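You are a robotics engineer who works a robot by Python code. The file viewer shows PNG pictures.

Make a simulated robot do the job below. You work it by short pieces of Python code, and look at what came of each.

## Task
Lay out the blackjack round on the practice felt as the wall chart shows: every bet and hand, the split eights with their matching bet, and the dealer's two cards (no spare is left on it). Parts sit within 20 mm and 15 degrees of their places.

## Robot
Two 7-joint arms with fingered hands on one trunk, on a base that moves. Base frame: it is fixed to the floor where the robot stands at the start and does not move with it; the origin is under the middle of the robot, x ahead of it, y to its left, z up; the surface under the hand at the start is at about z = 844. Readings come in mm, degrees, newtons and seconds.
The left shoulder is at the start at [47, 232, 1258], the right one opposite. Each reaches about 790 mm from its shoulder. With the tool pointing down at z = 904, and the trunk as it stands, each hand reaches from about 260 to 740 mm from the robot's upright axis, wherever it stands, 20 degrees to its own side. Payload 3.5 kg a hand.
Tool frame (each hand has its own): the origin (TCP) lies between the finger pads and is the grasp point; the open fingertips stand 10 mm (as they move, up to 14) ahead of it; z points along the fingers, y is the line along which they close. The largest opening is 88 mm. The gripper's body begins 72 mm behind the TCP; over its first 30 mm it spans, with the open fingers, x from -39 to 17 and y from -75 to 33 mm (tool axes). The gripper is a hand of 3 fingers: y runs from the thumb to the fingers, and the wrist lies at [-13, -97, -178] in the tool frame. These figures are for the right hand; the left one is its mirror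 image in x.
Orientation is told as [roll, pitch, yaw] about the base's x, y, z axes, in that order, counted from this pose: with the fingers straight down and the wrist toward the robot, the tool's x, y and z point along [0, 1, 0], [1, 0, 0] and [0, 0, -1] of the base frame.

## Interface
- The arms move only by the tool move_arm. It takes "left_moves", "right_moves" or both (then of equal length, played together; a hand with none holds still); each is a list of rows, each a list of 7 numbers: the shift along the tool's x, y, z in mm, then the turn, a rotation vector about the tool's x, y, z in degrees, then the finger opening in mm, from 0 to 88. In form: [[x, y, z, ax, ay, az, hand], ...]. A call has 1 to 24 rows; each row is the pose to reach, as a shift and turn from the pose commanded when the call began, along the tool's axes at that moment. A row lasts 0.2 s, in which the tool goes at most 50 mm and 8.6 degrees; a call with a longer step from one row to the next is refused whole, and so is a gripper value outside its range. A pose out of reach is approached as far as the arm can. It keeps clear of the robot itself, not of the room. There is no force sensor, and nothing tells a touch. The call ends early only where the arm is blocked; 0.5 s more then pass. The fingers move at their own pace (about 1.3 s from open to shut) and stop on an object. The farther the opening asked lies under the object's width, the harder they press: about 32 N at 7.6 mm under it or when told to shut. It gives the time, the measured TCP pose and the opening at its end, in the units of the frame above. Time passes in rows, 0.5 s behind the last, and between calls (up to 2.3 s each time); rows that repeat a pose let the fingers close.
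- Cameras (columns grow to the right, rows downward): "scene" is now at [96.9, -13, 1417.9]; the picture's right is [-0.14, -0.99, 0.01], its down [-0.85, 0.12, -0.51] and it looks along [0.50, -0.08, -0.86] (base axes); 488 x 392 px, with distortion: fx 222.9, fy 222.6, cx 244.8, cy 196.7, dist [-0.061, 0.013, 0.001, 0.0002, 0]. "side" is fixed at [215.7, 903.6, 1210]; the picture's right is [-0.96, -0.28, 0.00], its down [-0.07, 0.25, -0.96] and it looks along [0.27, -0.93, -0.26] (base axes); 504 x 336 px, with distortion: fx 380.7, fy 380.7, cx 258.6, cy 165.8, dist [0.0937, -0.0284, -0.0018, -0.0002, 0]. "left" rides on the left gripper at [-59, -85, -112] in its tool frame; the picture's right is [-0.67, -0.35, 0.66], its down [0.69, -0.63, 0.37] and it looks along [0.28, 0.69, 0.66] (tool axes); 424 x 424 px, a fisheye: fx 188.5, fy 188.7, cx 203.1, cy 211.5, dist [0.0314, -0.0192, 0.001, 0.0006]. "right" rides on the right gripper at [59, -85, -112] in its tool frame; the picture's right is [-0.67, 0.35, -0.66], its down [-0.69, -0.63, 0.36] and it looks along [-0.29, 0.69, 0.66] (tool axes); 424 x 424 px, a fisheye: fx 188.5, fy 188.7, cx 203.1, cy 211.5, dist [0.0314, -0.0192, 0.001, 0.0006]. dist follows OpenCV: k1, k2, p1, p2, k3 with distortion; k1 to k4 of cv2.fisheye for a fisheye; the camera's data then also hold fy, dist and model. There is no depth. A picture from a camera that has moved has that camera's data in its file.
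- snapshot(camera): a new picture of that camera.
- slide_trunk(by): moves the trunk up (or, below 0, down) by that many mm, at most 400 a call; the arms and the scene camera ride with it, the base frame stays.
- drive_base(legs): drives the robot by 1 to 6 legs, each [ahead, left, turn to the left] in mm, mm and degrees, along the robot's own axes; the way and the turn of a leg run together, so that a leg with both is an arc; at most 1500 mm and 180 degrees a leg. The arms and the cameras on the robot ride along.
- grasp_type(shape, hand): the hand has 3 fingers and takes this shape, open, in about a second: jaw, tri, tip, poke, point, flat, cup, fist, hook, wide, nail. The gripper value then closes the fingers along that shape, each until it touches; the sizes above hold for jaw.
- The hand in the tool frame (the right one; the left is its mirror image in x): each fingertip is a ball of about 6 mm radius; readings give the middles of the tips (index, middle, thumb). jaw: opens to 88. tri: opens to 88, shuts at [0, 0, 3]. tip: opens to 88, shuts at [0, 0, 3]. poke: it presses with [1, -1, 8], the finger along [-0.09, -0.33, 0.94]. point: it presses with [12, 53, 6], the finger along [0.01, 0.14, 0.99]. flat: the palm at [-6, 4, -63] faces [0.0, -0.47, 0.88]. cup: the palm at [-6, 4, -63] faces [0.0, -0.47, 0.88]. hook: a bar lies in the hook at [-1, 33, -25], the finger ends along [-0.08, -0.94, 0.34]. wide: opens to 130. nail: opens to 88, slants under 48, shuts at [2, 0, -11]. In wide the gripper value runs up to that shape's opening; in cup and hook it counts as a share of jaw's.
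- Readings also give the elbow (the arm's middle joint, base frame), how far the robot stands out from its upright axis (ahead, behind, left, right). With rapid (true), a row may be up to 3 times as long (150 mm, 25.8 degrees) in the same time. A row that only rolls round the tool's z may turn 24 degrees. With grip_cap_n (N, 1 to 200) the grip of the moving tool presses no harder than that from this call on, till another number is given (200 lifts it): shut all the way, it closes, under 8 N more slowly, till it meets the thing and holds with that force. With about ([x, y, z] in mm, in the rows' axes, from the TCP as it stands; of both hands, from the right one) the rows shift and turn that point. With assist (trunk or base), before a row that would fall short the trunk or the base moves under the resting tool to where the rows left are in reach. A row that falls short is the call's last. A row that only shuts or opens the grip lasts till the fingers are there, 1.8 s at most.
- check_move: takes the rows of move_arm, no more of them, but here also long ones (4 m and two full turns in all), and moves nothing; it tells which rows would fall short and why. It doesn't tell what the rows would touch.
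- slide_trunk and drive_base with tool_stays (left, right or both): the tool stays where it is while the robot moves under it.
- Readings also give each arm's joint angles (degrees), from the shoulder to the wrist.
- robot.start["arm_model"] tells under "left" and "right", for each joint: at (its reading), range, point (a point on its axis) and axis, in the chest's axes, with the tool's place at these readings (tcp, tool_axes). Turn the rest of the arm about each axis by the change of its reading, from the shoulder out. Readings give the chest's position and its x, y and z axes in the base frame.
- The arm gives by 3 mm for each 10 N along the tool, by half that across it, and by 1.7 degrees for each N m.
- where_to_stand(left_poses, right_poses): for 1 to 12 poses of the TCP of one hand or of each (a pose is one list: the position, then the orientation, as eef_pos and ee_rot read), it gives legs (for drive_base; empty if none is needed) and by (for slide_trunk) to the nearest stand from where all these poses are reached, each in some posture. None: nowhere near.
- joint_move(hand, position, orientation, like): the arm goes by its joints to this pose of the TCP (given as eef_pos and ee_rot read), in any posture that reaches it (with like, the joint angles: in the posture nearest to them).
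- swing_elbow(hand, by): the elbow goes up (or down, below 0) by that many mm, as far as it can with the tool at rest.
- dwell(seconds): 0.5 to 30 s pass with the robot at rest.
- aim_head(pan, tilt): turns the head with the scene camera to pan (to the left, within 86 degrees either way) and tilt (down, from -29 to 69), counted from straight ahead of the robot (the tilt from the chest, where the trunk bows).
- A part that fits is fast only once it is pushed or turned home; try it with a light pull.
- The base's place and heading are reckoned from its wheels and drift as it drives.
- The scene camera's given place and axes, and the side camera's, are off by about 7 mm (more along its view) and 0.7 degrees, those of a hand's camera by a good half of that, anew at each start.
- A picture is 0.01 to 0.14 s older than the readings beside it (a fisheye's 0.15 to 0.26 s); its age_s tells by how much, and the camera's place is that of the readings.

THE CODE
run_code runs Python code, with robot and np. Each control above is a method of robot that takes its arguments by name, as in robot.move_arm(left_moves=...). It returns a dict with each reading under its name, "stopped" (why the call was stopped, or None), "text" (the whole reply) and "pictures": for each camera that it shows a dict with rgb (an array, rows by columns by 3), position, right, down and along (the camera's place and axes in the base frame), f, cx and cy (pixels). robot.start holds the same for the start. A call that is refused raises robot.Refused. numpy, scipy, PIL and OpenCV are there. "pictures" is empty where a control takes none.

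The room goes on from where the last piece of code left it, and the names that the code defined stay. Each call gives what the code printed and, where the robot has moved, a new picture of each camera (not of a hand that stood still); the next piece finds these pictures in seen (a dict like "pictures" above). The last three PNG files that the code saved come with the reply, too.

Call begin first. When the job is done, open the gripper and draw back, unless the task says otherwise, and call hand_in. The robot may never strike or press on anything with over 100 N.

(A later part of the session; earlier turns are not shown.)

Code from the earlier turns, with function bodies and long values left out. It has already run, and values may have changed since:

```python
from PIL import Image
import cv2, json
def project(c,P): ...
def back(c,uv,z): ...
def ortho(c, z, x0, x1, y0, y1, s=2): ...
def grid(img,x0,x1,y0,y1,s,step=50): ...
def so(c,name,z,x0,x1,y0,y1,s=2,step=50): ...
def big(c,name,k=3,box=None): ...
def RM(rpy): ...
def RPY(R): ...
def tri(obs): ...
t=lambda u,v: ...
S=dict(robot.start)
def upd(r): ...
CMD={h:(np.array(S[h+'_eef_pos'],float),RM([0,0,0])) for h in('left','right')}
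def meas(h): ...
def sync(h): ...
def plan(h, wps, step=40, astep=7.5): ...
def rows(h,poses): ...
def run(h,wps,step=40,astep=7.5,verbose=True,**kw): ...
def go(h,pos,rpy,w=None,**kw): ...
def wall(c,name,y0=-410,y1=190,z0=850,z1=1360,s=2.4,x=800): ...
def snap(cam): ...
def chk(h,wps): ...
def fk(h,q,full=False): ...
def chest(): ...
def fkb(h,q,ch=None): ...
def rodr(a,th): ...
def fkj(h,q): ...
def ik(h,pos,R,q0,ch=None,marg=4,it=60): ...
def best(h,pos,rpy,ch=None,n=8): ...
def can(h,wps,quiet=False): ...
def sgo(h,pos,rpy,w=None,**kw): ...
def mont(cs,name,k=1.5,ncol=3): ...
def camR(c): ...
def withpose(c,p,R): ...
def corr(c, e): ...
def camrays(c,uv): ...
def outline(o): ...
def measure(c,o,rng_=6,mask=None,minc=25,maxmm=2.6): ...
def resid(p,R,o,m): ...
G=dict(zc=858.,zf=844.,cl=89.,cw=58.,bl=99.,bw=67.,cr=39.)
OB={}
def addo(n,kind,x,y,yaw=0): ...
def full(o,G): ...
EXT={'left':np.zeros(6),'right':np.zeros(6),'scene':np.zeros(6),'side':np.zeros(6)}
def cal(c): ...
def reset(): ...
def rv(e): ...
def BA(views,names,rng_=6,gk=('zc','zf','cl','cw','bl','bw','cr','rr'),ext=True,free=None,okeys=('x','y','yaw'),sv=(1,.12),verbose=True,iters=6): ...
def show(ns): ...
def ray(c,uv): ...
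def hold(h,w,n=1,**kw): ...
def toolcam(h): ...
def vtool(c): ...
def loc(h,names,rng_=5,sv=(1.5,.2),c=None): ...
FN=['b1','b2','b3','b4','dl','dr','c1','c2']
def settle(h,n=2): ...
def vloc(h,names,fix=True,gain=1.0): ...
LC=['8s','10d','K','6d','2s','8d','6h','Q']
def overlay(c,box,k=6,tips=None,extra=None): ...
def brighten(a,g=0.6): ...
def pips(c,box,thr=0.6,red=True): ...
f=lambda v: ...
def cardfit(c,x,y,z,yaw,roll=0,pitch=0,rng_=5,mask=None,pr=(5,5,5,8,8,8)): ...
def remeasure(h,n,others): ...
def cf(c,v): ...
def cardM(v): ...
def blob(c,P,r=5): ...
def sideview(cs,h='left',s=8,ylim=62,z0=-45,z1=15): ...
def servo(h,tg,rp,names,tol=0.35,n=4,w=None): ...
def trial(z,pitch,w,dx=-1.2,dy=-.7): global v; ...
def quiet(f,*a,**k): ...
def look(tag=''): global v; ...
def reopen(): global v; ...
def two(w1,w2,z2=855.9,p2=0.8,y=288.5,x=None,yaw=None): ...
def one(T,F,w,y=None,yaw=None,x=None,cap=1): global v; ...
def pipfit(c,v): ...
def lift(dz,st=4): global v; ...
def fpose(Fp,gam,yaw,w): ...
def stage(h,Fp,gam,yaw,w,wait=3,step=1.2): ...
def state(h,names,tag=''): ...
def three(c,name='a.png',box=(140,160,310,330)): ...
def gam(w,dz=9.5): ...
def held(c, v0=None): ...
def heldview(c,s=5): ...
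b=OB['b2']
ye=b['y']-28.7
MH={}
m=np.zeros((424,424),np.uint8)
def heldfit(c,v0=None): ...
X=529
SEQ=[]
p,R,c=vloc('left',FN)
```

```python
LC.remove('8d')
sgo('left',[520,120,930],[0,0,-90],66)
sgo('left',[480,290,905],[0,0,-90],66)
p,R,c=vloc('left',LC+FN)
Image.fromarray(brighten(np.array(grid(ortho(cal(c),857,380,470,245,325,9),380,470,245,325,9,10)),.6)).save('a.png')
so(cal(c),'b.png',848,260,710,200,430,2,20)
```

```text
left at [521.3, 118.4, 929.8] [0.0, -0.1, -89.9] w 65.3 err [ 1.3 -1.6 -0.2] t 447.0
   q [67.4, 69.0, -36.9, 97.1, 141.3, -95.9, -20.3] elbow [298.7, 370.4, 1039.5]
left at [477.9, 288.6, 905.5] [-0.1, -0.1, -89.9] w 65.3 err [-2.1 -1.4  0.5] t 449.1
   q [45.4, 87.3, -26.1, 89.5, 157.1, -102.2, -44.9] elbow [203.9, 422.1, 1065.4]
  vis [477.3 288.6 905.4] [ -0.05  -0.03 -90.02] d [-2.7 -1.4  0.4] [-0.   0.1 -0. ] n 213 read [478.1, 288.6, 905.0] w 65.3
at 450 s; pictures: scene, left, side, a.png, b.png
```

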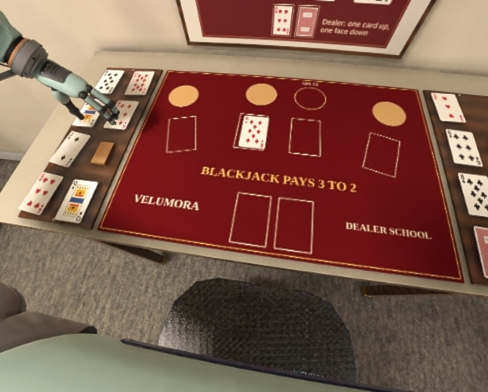

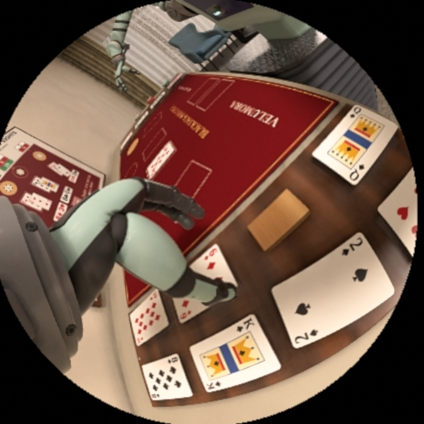

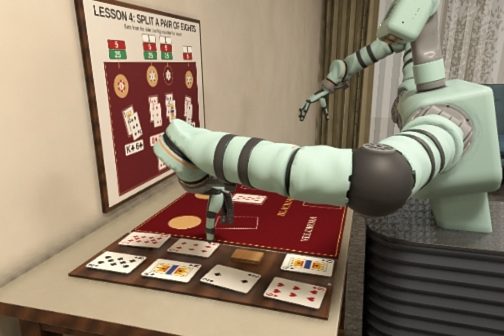

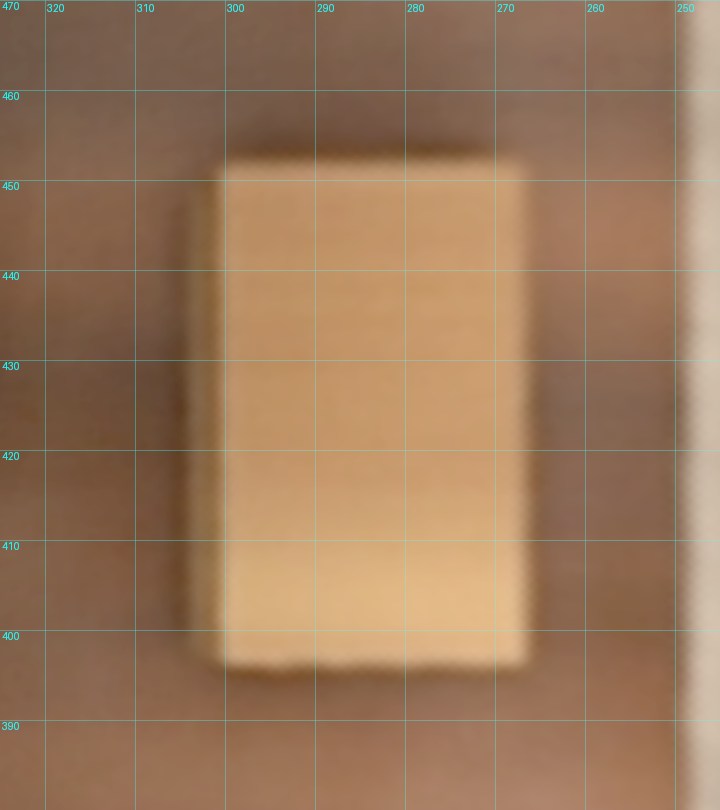

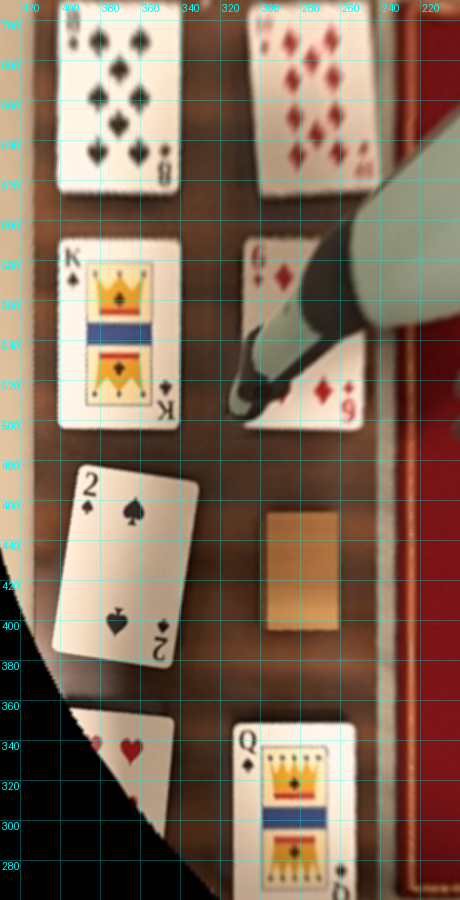

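```python
SG={'left':-1,'right':1}; DX={'left':-1.2,'right':-1.2}; DZ={'left':0.,'right':0.}; DY={'left':0.,'right':0.}
PK={}
def approach(h,n,pedy,others):
    s=SG[h]; o=OB[n]; Y0=90*s; dz=DZ[h]; names=[k for k in others if k!=n]
    x=o['x']+DX[h]; y=o['y']-0.5+DY[h]-s*0.5; rp=[0,-1.8,Y0+o['yaw']]
    for pose in([x,y,900],[x,y,858]):
        if not can(h,[(pose,RM(rp))]): raise RuntimeError('reach')
    go(h,[x,y,900],rp,64,verbose=False,grip_cap_n=5); quiet(vloc,h,names+[n])
    go(h,[x,y,873+dz],rp,64,step=12,verbose=False); quiet(vloc,h,names+[n])
    quiet(servo,h,[x,y,858.6+dz],rp,names+[n],tol=.8,n=2)
    hold(h,60,4,grip_cap_n=1)
    y2=pedy-s*4.5+DY[h]
    go(h,[x,y2,858.5+dz],[0,-1.8,Y0],step=1.2,astep=1.5,verbose=False)
    p,R,c=quiet(servo,h,[x,y2,858.4+dz],[0,-1.8,Y0],names,tol=.3)
    PK[h]=dict(x=x,yf=y2+s*34.3,names=names,Y0=Y0,n=n); print('straddle',np.round(p,1),np.round(RPY(R),1),'elbow',S[h+'_elbow']); return c
def tilt1(h):
    k=PK[h]; dz=DZ[h]; out=[]
    for w,zf,g in((56,856.5,-1.8),(52,856.5,-1.8),(48.5,855,0)):
        stage(h,[k['x'],k['yf'],zf+dz],g,k['Y0'],w); out.append(state(h,k['names']))
    return out
def tilt2(h,seq):
    k=PK[h]; dz=DZ[h]; s=SG[h]; out=[]
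    for w,zf,zt,dy in seq:
        stage(h,[k['x'],k['yf']-s*dy,zf+dz],gam(w,zt-zf),k['Y0'],w); out.append(state(h,k['names']))
    return out
SEQ2=((48.5,854.6,864.8,0),(44,854.6,864.6,0))
SEQ3=((40,854.6,864.1,0),(36,854.6,864.1,0),(32,854.6,864.1,0),(28,854.8,864.1,0),(24,855.2,864,0),(20,856,864,.3),(16,859,864.5,.8),(12,863,865.5,1.5),(8,866,866,1.5))
def pinch(h):
    k=PK[h]; s=SG[h]; p,R,_=fpose([k['x'],k['yf']-s*1.3,866+DZ[h]],0,k['Y0'],2)
    run(h,[(p,R,0,1.2)]+[(p,R,0)]*4,verbose=False,grip_cap_n=3); c=state(h,k['names']); print(S[h+'_fingertips']); return c
BOX={'left':(140,160,310,330),'right':(100,150,270,320)}
def strip(cs,name,k=3,ncol=4):
    b=BOX[cs[0]['name']]; mont([brighten(c['rgb'][b[1]:b[3],b[0]:b[2]],.8) for c in cs],name,k,ncol)
upd(robot.aim_head(pan=42,tilt=45))
c=approach('left','K',370.5,LC+FN)
Q=[c]+tilt1('left'); strip(Q,'a.png')
```

```text
straddle [534.2 374.6 858.6] [  0.1  -1.8 -89.9] elbow [269.4, 389.4, 1030.6]
 w 55.6 rpy [ -0.2  -1.6 -90.3] finger [534.8 340.5 856. ] thumb [535.2 408.1 854.2] n 112
 w 51.1 rpy [ -0.3  -1.5 -90.3] finger [535.2 341.1 855.3] thumb [535.6 404.2 853.6] n 115
 w 47.9 rpy [ -0.2  -0.1 -90.3] finger [534.9 340.8 854. ] thumb [535.2 400.7 853.9] n 129
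at 466 s; pictures: scene, left, side
```

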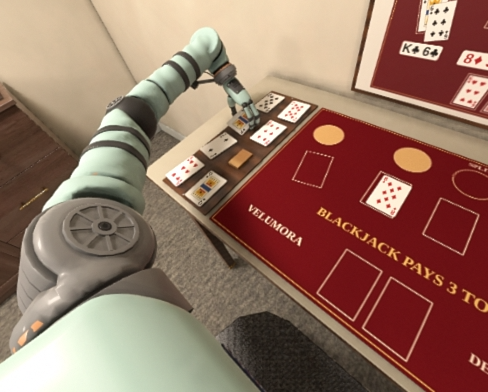

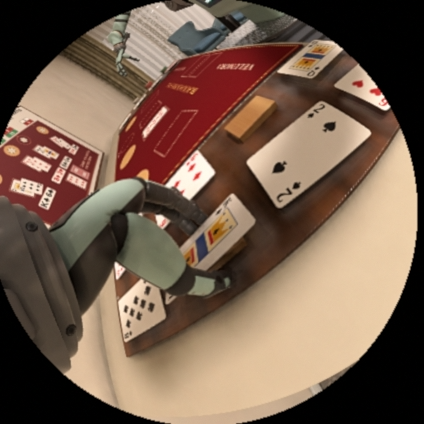

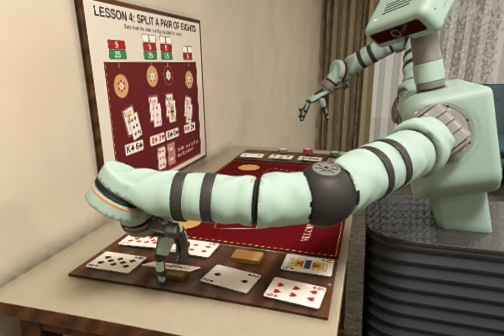

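```python
Q+=tilt2('left',SEQ2+SEQ3[:2]); strip(Q,'k1.png')
c=Q[-1]; Image.fromarray(brighten(np.array(grid(ortho(cal(c),857,490,580,330,410,6),490,580,330,410,6,10)),.6)).save('k2.png')
```

```text
w 47.9 rpy [ -0.3  10.  -90.3] finger [534.7 341.1 853.8] thumb [535.1 400.1 864.2] n 145
 w 43.7 rpy [ -0.3   9.9 -90.3] finger [535.5 339.8 853.7] thumb [535.8 394.6 863.4] n 143
 w 40.2 rpy [ -0.3  10.6 -90.3] finger [535.1 340.1 853.7] thumb [535.4 391.4 863.3] n 143
 w 37.6 rpy [ -0.3  11.2 -90.3] finger [534.4 339.4 853.6] thumb [534.6 388.  863.2] n 145
at 474 s; pictures: scene, left, side, k2.png
```

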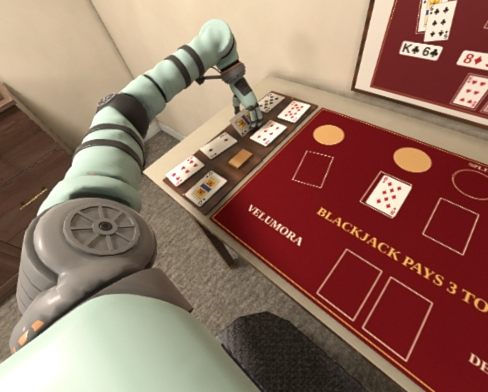

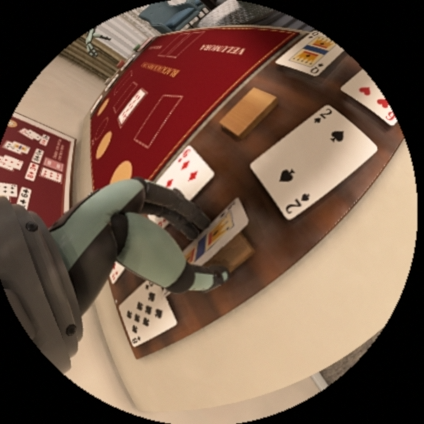

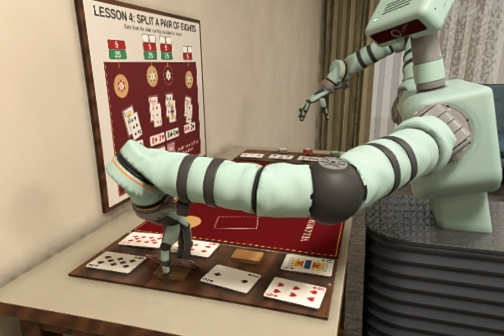

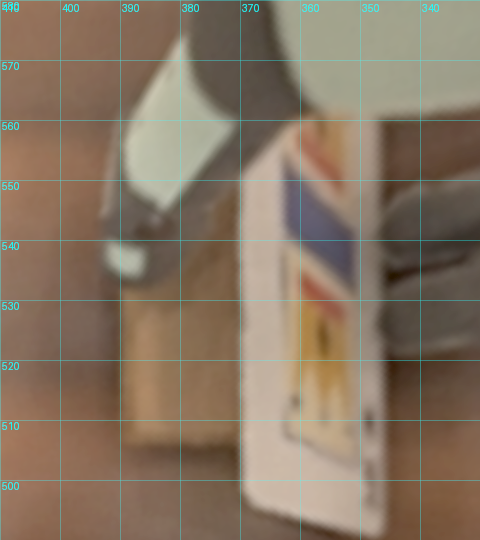

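```python
import inspect
cs=tilt2('left',SEQ3[2:])
mont([c['rgb'][140:340,130:330] for c in cs],'m.png') if False else None
three(cs[-1],'a.png')
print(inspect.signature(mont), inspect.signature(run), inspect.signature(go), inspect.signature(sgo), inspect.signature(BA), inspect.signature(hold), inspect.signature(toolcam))
```

```text
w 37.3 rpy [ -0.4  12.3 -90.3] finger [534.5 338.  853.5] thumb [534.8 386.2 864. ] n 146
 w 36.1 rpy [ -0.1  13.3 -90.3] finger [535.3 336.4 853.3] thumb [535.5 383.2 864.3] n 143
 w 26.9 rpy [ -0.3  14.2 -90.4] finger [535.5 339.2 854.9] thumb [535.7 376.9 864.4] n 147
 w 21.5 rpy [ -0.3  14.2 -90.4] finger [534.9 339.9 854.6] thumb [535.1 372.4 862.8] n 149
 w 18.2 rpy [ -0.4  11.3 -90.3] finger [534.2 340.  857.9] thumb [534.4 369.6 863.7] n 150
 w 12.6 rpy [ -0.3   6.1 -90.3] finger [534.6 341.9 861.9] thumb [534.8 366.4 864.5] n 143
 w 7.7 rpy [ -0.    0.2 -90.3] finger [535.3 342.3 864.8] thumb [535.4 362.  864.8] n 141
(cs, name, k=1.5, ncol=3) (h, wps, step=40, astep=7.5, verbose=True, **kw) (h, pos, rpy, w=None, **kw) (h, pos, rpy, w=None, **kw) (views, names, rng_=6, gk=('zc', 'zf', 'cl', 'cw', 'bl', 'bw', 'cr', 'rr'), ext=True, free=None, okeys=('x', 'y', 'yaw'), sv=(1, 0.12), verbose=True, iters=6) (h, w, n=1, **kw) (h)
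at 487 s; pictures: scene, left, side, a.png
```

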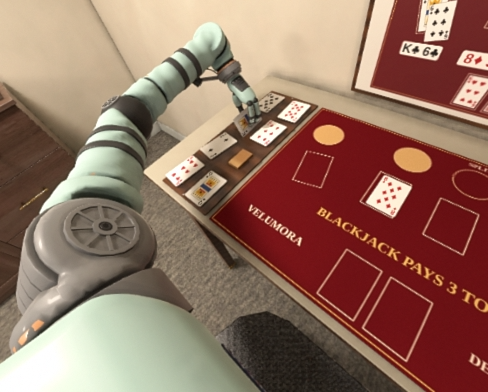

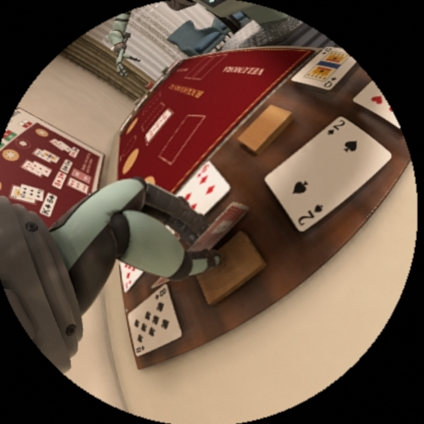

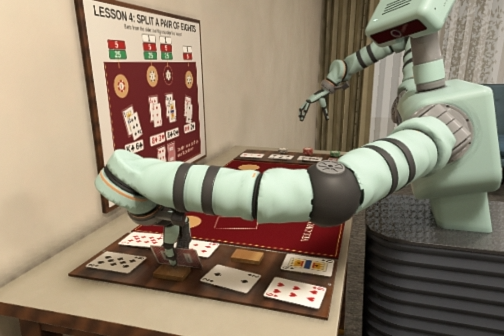

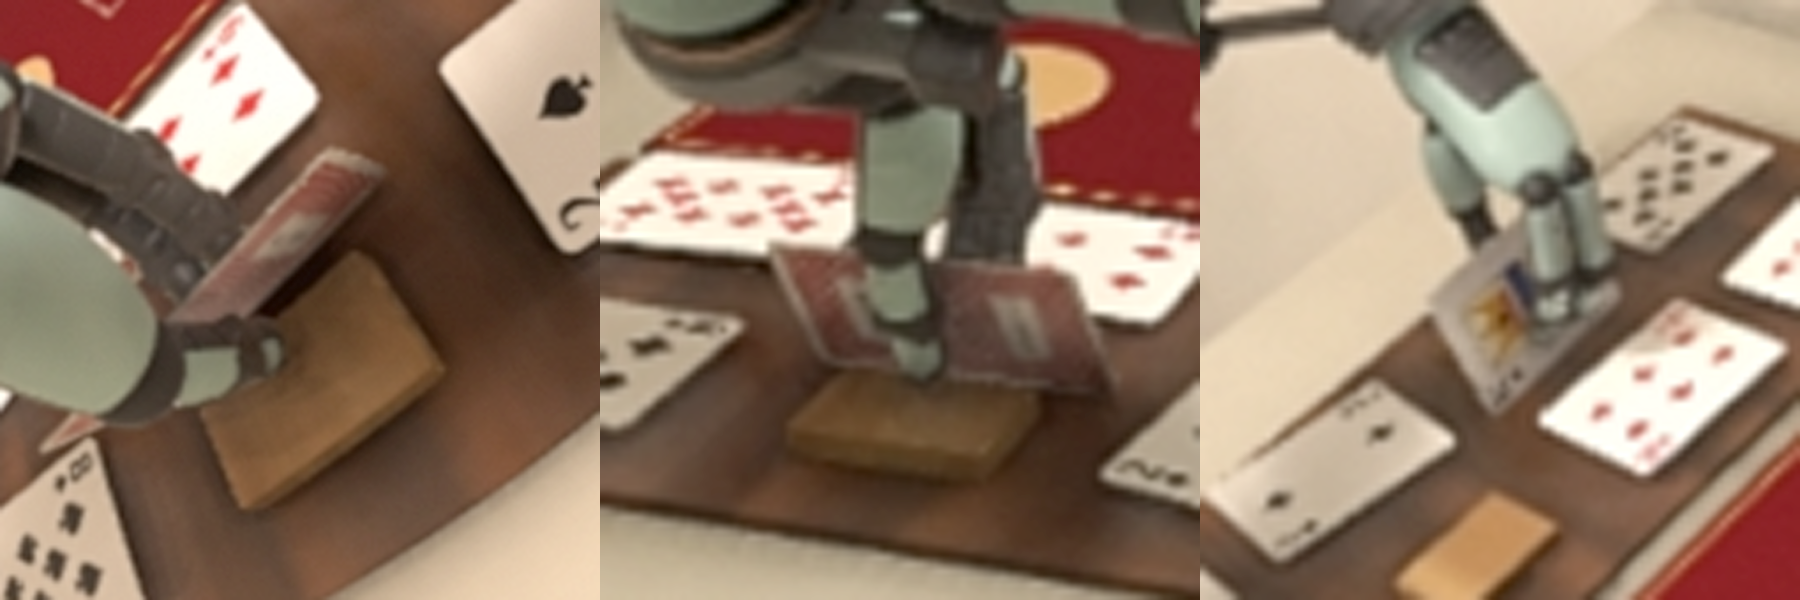

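```python
c=pinch('left'); LC.remove('K')
p,R=CMD['left']; run('left',[(p+[0,0,8],R,0,4),(p+[0,0,32],R,0,8)],verbose=False)
NL=LC+FN
c=state('left',NL); print(heldfit(c)[1]); three(c,'a.png')
Image.fromarray(heldview(c)).save('h.png')
```

```text
w 0.4 rpy [ -0.    0.2 -90.3] finger [535.3 343.3 864.7] thumb [535.3 355.7 864.7] n 139
[[-8.3, 2.9, 4.2], [7.8, 4.0, 3.9], [-0.1, -5.3, 3.6]]
 w 0.4 rpy [ -0.1   0.2 -90.3] finger [536.3 342.6 895.7] thumb [536.4 355.  895.8] n 150
held [ 0.4  9.9 -0.7  6.9 -3.8 -0.4] 15 low corners [[492.1, 356.2, 880.6], [581.3, 349.8, 879.8]] lean to thumb -7.1
[536.69031113 349.38507571 908.64368125]
at 491 s; pictures: scene, left, side, a.png, h.png
```

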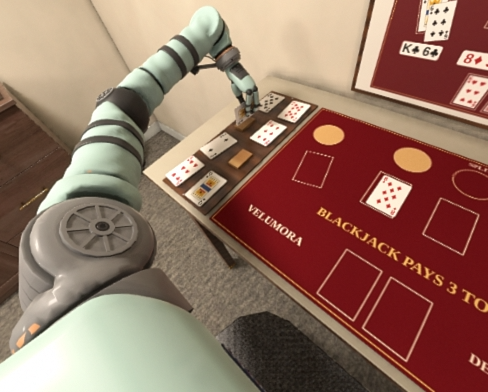

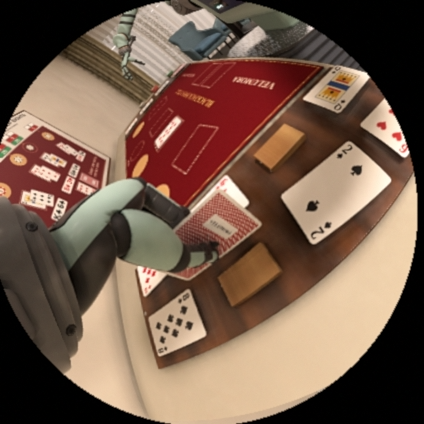

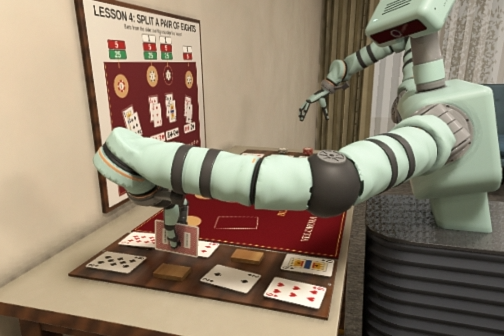

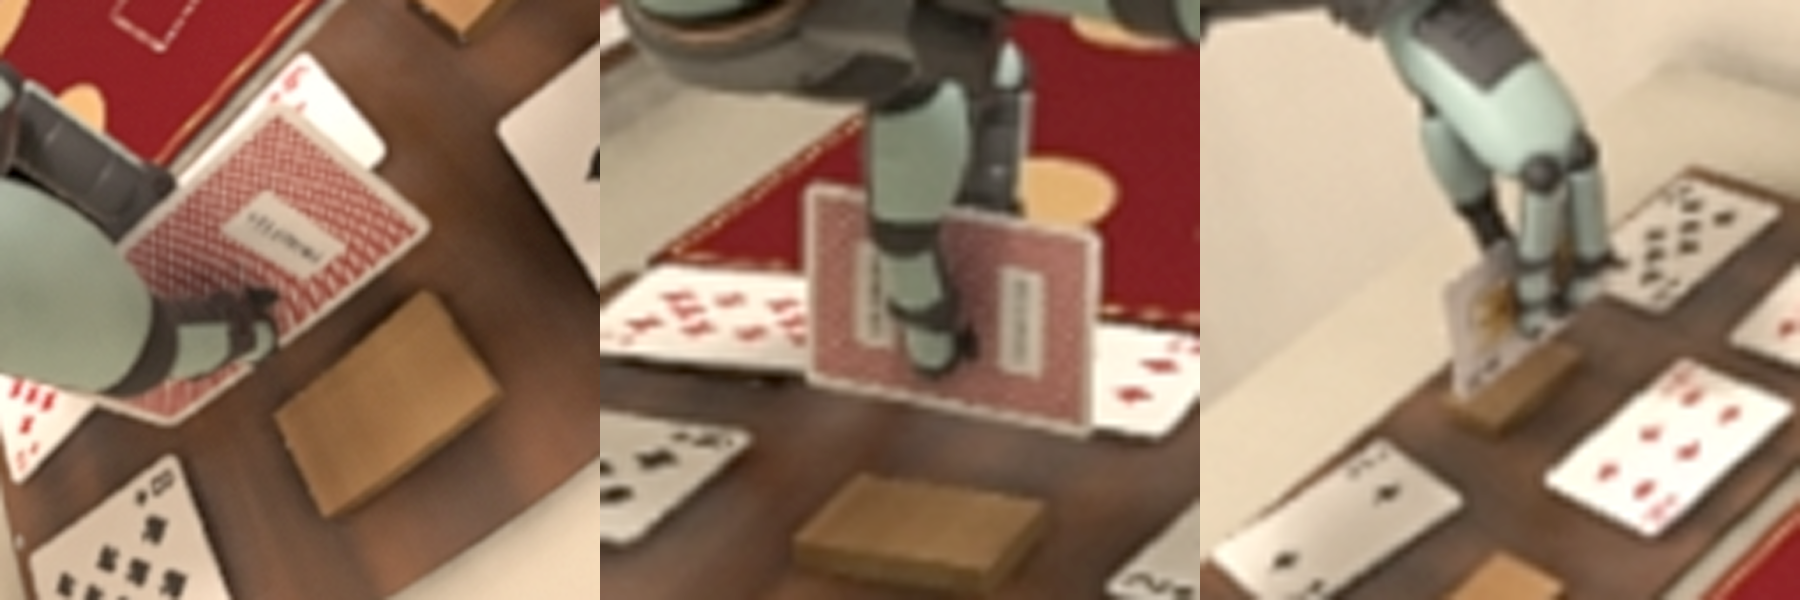

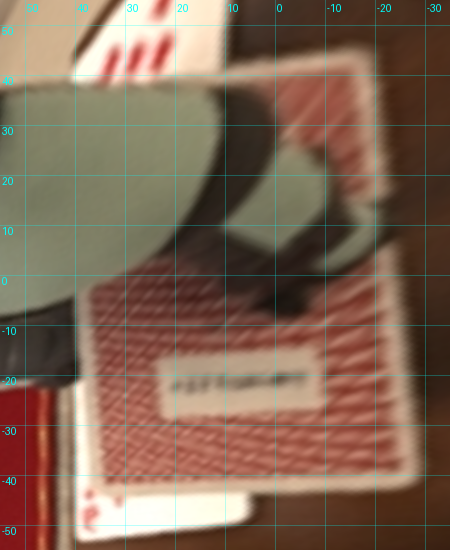

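```python
LD={}
def LP(h,u,v,z):
    k=LD[h]; a=np.radians(k['psi']); ex=np.array([np.cos(a),np.sin(a)]); ey=np.array([-np.sin(a),np.cos(a)])
    return [*(k['c']+u*ex+v*SG[h]*ey),z+DZ[h]]
def carry(h,c,psi,names,u=1.0,sh=6,zc=905):
    LD[h]=dict(c=np.array(c,float),psi=psi,Y=90*SG[h]+psi,u=u,sh=sh,names=names); k=LD[h]
    a=LP(h,u,26.7-sh,zc); b=LP(h,u,26.7-sh,880)
    for pose,g in((a,-6),(b,-12),(LP(h,u,-10,853),0)):
        if not can(h,[(pose,RM([0,g,k['Y']]))]): raise RuntimeError('reach')
    p,R=CMD[h]
    if p[2]<zc-2: run(h,[([p[0],p[1],zc],R,0,12)],verbose=False)
    go(h,a,[0,-6,k['Y']],0,step=25,verbose=False); quiet(vloc,h,names)
    go(h,b,[0,-12,k['Y']],0,step=10,verbose=False); p,R,c=vloc(h,names); print('elbow',S[h+'_elbow'])
    k['fit']=heldfit(c); return c
c=carry('left',(502.1,124.4),14.1,NL); three(c,'a.png'); Image.fromarray(heldview(c)).save('h.png')
```

```text
vis [508.1 104.5 881.7] [  0.19 -11.69 -76.05] d [ 0.  -0.1  1.7] [ 0.3 -0.1 -0.1] n 93 read [509.2, 103.6, 880.7] w 0.4
elbow [249.3, 395.7, 997.8]
held [ 1.9  0.2  5.4 12.6  5.2  1.4] 15 low corners [[469.1, 85.5, 853.9], [553.5, 115.1, 854.6]] lean to thumb -0.9
at 497 s; pictures: scene, left, side, a.png, h.png
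```

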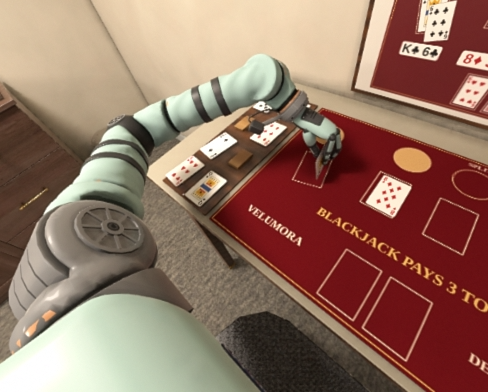

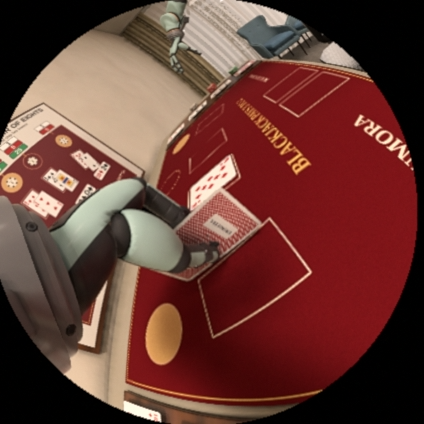

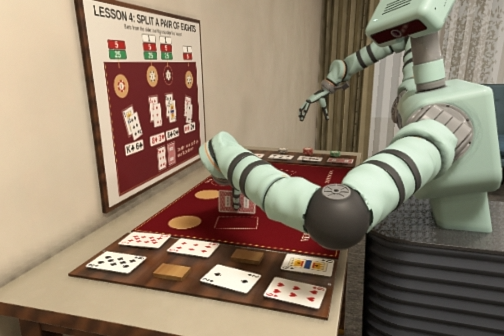

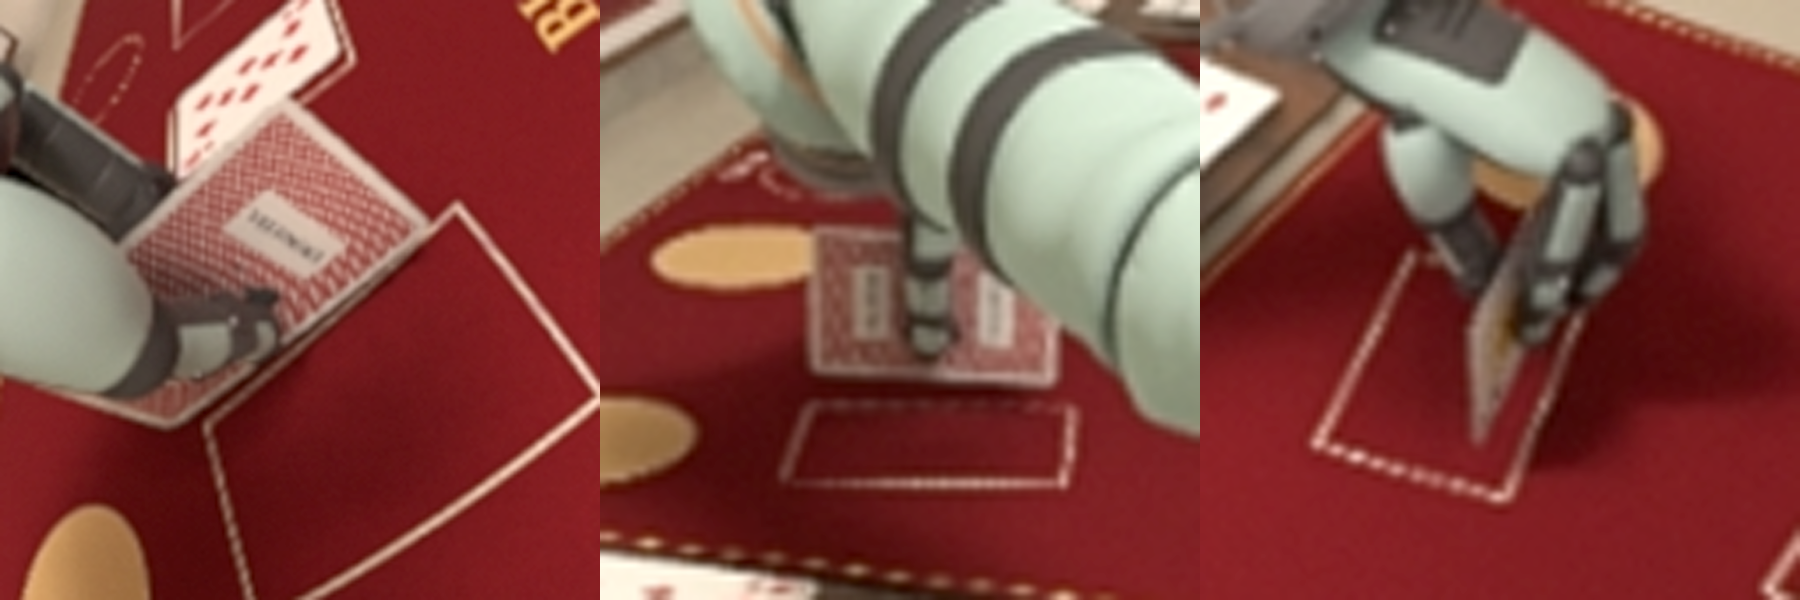

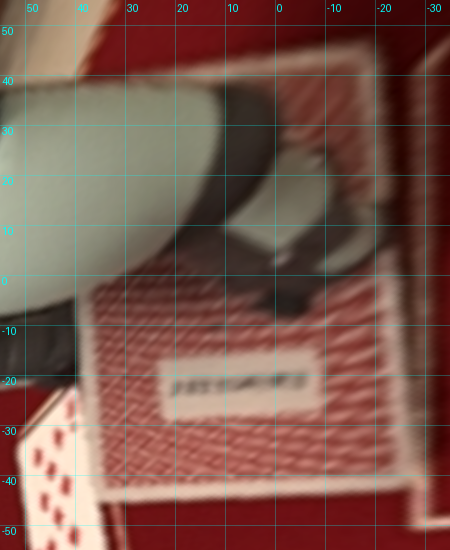

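```python
def lay1(h,dzf=0,z0=866.8):
    k=LD[h]; u=k['u']; sh=k['sh']; out=[]
    go(h,LP(h,u,26.7-sh,z0+dzf),[0,-12,k['Y']],0,step=3,verbose=False); p,R,c=quiet(vloc,h,k['names']); print('down',np.round(p,1)); out.append(c)
    for w,yf,zf,g in((10,-3.5,863.5,-12),(16,-4.5,857,-6),(22,-5,852.5,0)):
        stage(h,LP(h,u,28.7-yf-sh,zf+dzf),g,k['Y'],w,wait=1,step=2); out.append(state(h,k['names']))
    return out
def lay2(h,dzf=0,g=0):
    k=LD[h]; u=k['u']; sh=k['sh']; out=[]
    for w in(30,38,45,51,57,66):
        stage(h,LP(h,u,33.7-sh,852+dzf),g,k['Y'],w,wait=0,step=2); out.append(state(h,k['names']))
    return out
def lay3(h,up=45):
    p,R=CMD[h]; run(h,[(p+[0,0,6],R,66,2),(p+[0,0,20],R,66,5),(p+[0,0,up],R,66,12)],verbose=False); p,R,c=quiet(vloc,h,LD[h]['names']); return c
cs=lay1('left'); 
def crops(cs,name,box=(130,150,330,350),k=2,ncol=4):
    ims=[cv2.resize(c['rgb'][box[1]:box[3],box[0]:box[2]],None,fx=k,fy=k,interpolation=cv2.INTER_CUBIC) for c in cs]
    while len(ims)%ncol: ims.append(ims[0]*0)
    Image.fromarray(brighten(np.vstack([np.hstack(ims[i:i+ncol]) for i in range(0,len(ims),ncol)]),.8)).save(name)
crops(cs,'m.png'); three(cs[-1],'a.png')
```

```text
down [508.  104.4 865.6]
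 w 10.8 rpy [  0.1 -12.  -75.9] finger [509.9  99.2 864.3] thumb [504.4 120.8 859.6] n 69
 w 16.6 rpy [  0.   -6.2 -75.9] finger [509.8  97.7 857.9] thumb [502.8 125.3 854.8] n 83
 w 22.7 rpy [  0.3  -0.2 -75.9] finger [509.8  97.7 852.5] thumb [501.4 131.3 852.4] n 101
at 504 s; pictures: scene, left, side, m.png, a.png
```

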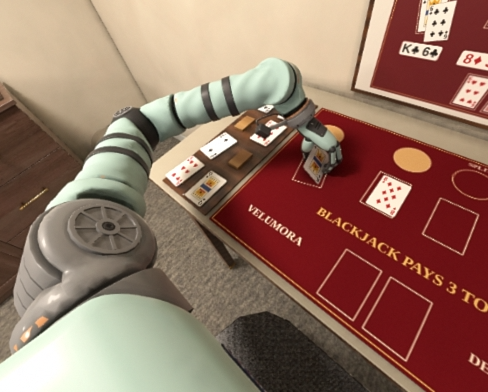

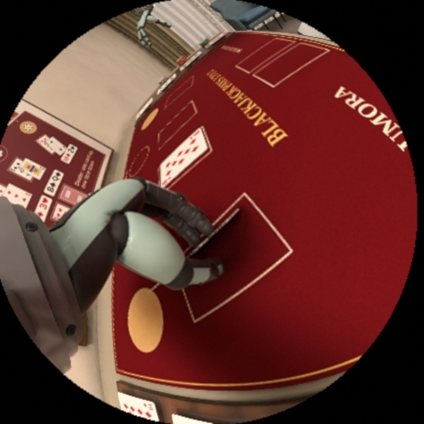

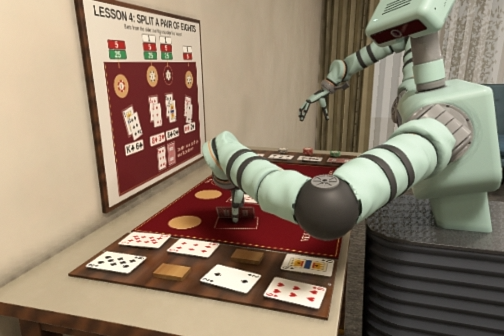

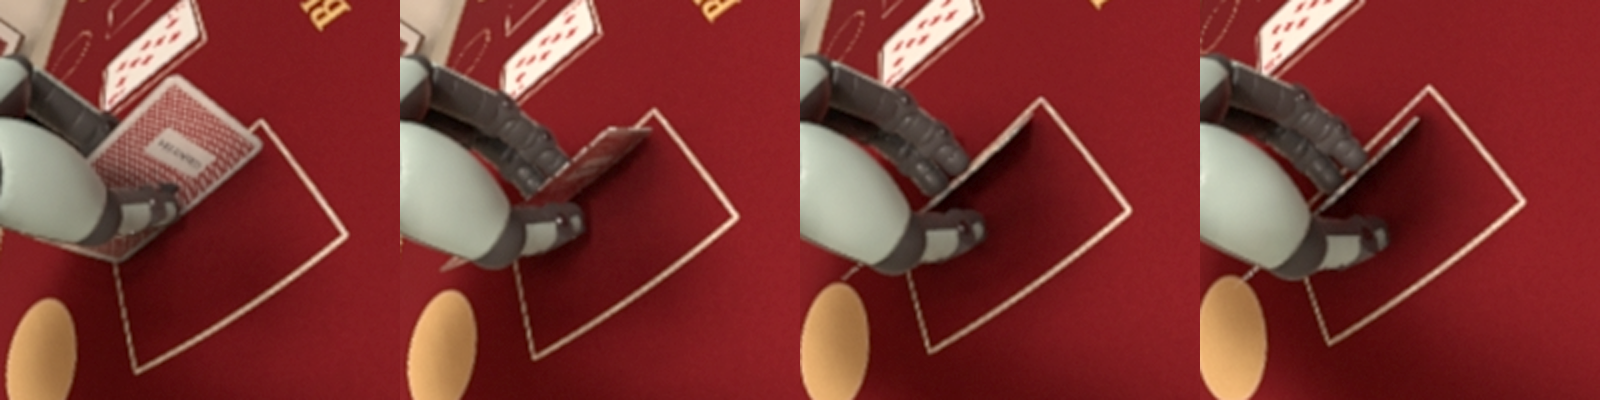

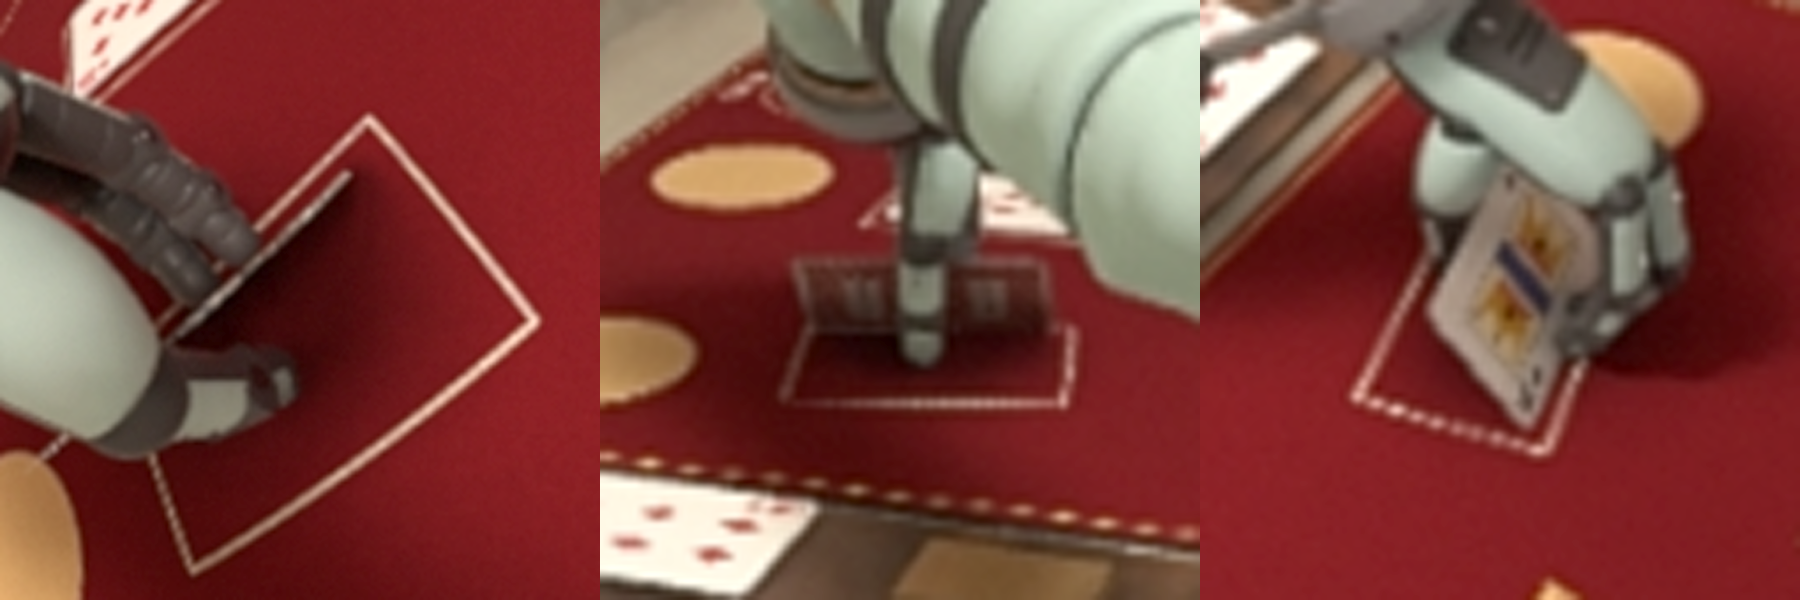

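```python
cs=lay2('left'); c=lay3('left'); crops(cs+[c],'m.png'); three(c,'a.png')
print(cardfit(c,502.1,124.4,846.8,14.1,rng_=8,pr=(10,10,.3,.3,.3,10)))
```

```text
w 30.3 rpy [  0.3  -0.2 -75.9] finger [509.7  98.5 852.1] thumb [499.4 139.5 851.9] n 99
 w 37.9 rpy [  0.3  -0.2 -75.9] finger [510.1  98.6 852.2] thumb [497.9 147.  852. ] n 102
 w 44.1 rpy [  0.4  -0.3 -75.9] finger [510.   98.7 852.5] thumb [496.4 153.2 852.3] n 95
 w 48.8 rpy [  0.4  -0.3 -75.9] finger [509.4  99.9 853. ] thumb [494.6 158.9 852.7] n 93
 w 54.7 rpy [  0.4  -0.3 -75.9] finger [509.5  99.6 853.1] thumb [493.2 164.3 852.8] n 92
 w 63.3 rpy [  0.4  -0.3 -75.9] finger [509.9  99.9 851.9] thumb [491.6 173.  851.5] n 93
(array([506.25516612, 117.93321848, 846.87946934,  -0.13235872,
         0.06543259,  15.89749871]), 23)
at 515 s; pictures: scene, left, side, m.png, a.png
```

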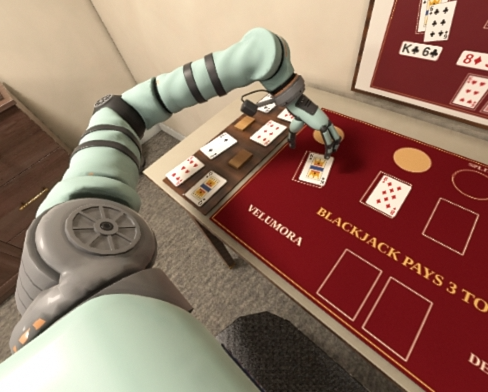

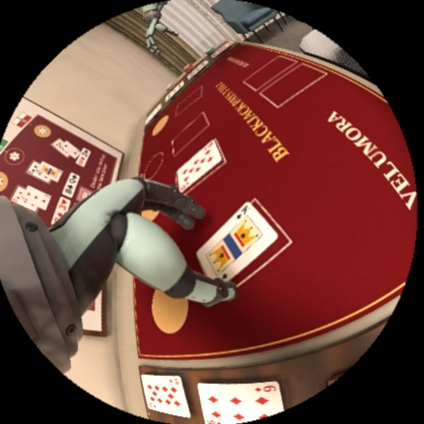

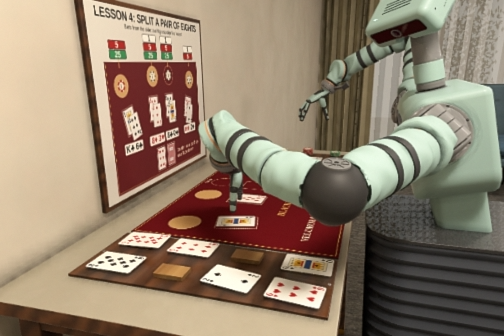

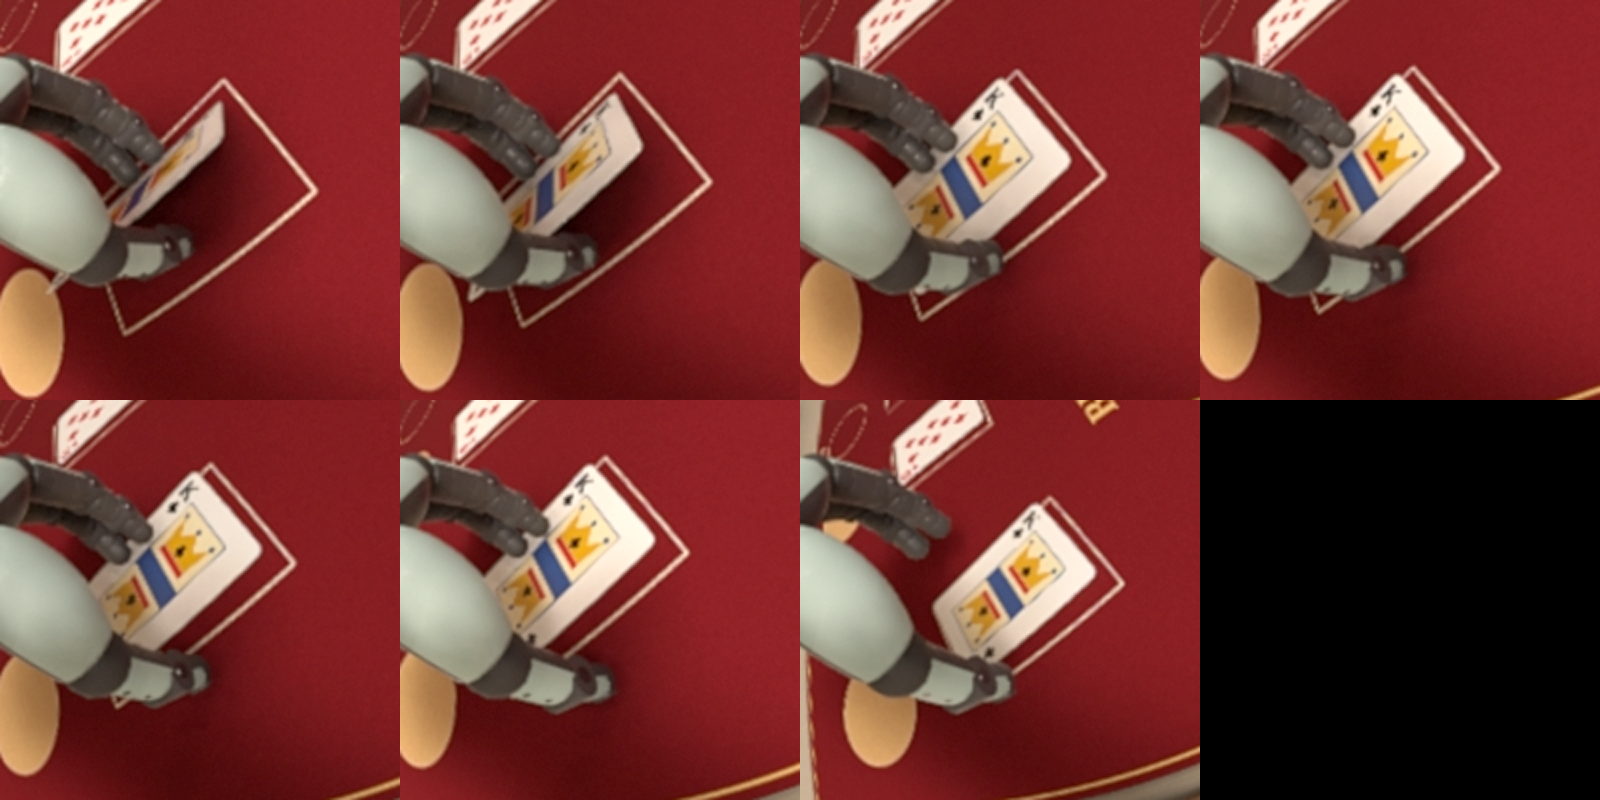

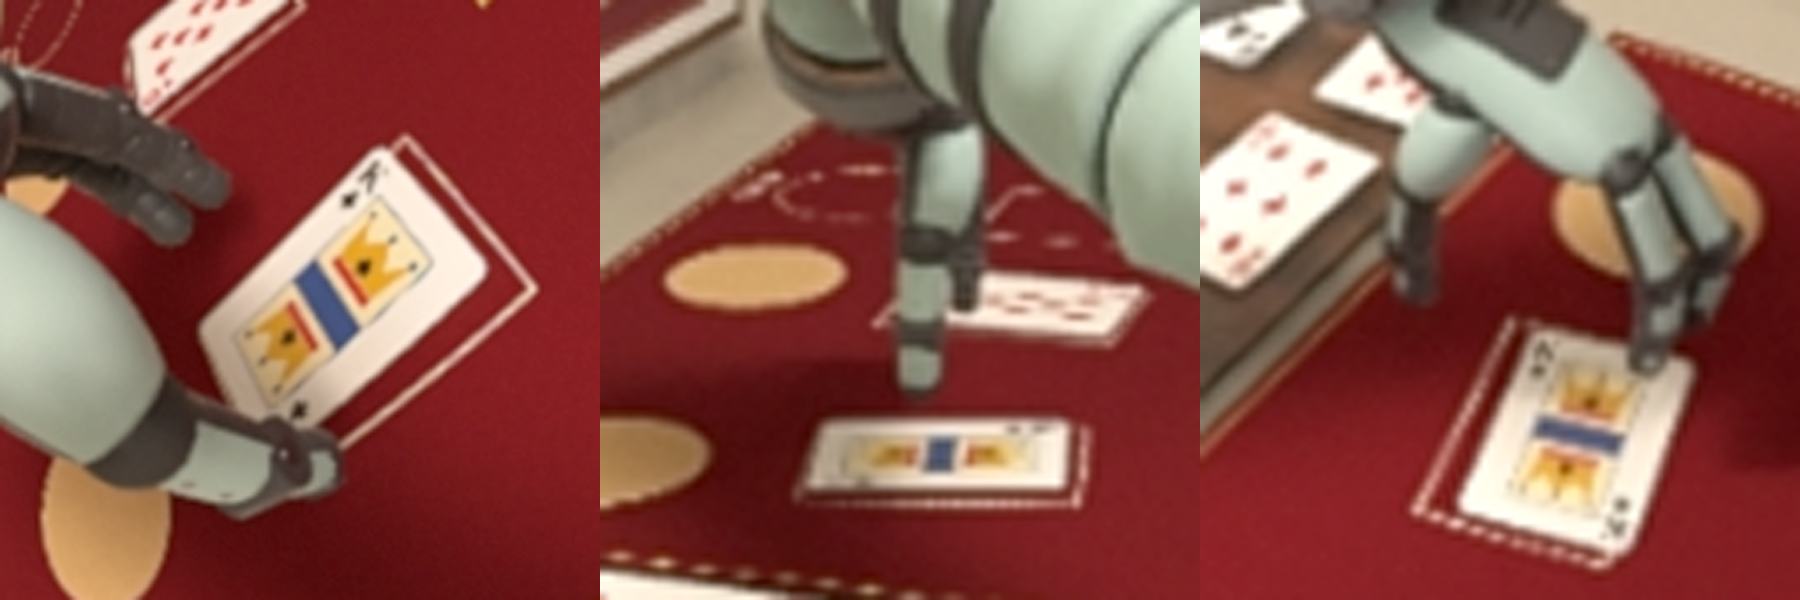

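```python
PLACED={'8d':(526.7,-37.7,0),'K':(506.3,117.9,15.9)}
FN=[n for n in FN if n not in('b1','b2')]; print(FN)
NL=LC+FN
go('left',[CMD['left'][0][0],CMD['left'][0][1],915],RPY(CMD['left'][1]),64,verbose=False)
sgo('left',[330,370,915],[0,-1.8,-92],64,step=30,verbose=False); vloc('left',NL); print(S['left_elbow'],S['left_joints'] if 'left_joints' in S else S.keys())
c=approach('left','6h',370.5,NL); cs=[c]+tilt1('left')+tilt2('left',SEQ2); crops(cs,'m.png',ncol=3); three(cs[-1],'a.png')
```

```text
['b3', 'b4', 'dl', 'dr', 'c1', 'c2']
left hand would fall short: row 1 (row 1: joint 5 at its end (1 is at the shoulder); short by 4.0 mm and 0.0 degrees; another posture of the arm reaches the last pose; with assist the robot looks for a place from which the rows are in reach)
  vis [500.4 136.1 915.6] [  0.35  -0.1  -75.9 ] d [-0.1  0.3  0.6] [0.1 0.  0. ] n 115 read [502.1, 136.5, 914.3] w 62.8
[255.2, 402.1, 1048.4] dict_keys(['stopped', 'text', 'time_s', 'left_eef_pos', 'left_ee_rot', 'left_width', 'left_shape', 'left_fingertips', 'left_joint angles', 'left_elbow', 'right_eef_pos', 'right_ee_rot', 'right_width', 'right_shape', 'right_fingertips', 'right_joint angles', 'right_elbow', 'trunk travel left (down, up)', 'robot x, y, heading', 'stands out', 'chest position', 'chest axes', 'head pan, tilt', 'pictures', 'arm_model', "left joints allow a turn about the tool's z of", "right joints allow a turn about the tool's z of"])
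left hand would fall short: row 1 (row 1: joint 5 at its end (1 is at the shoulder); short by 5.0 mm and 0.0 degrees; another posture of the arm reaches the last pose; with assist the robot looks for a place from which the rows are in reach)
Traceback (most recent call last):
  File "code83", line 7, in <module>
    c=approach('left','6h',370.5,NL); cs=[c]+tilt1('left')+tilt2('left',SEQ2); crops(cs,'m.png',ncol=3); three(cs[-1],'a.png')
  File "code75", line 8, in approach
    if not can(h,[(pose,RM(rp))]): raise RuntimeError('reach')
                                   ^^^^^^^^^^^^^^^^^^^^^^^^^^^
RuntimeError: reach
at 516 s; pictures: scene, left, side
```

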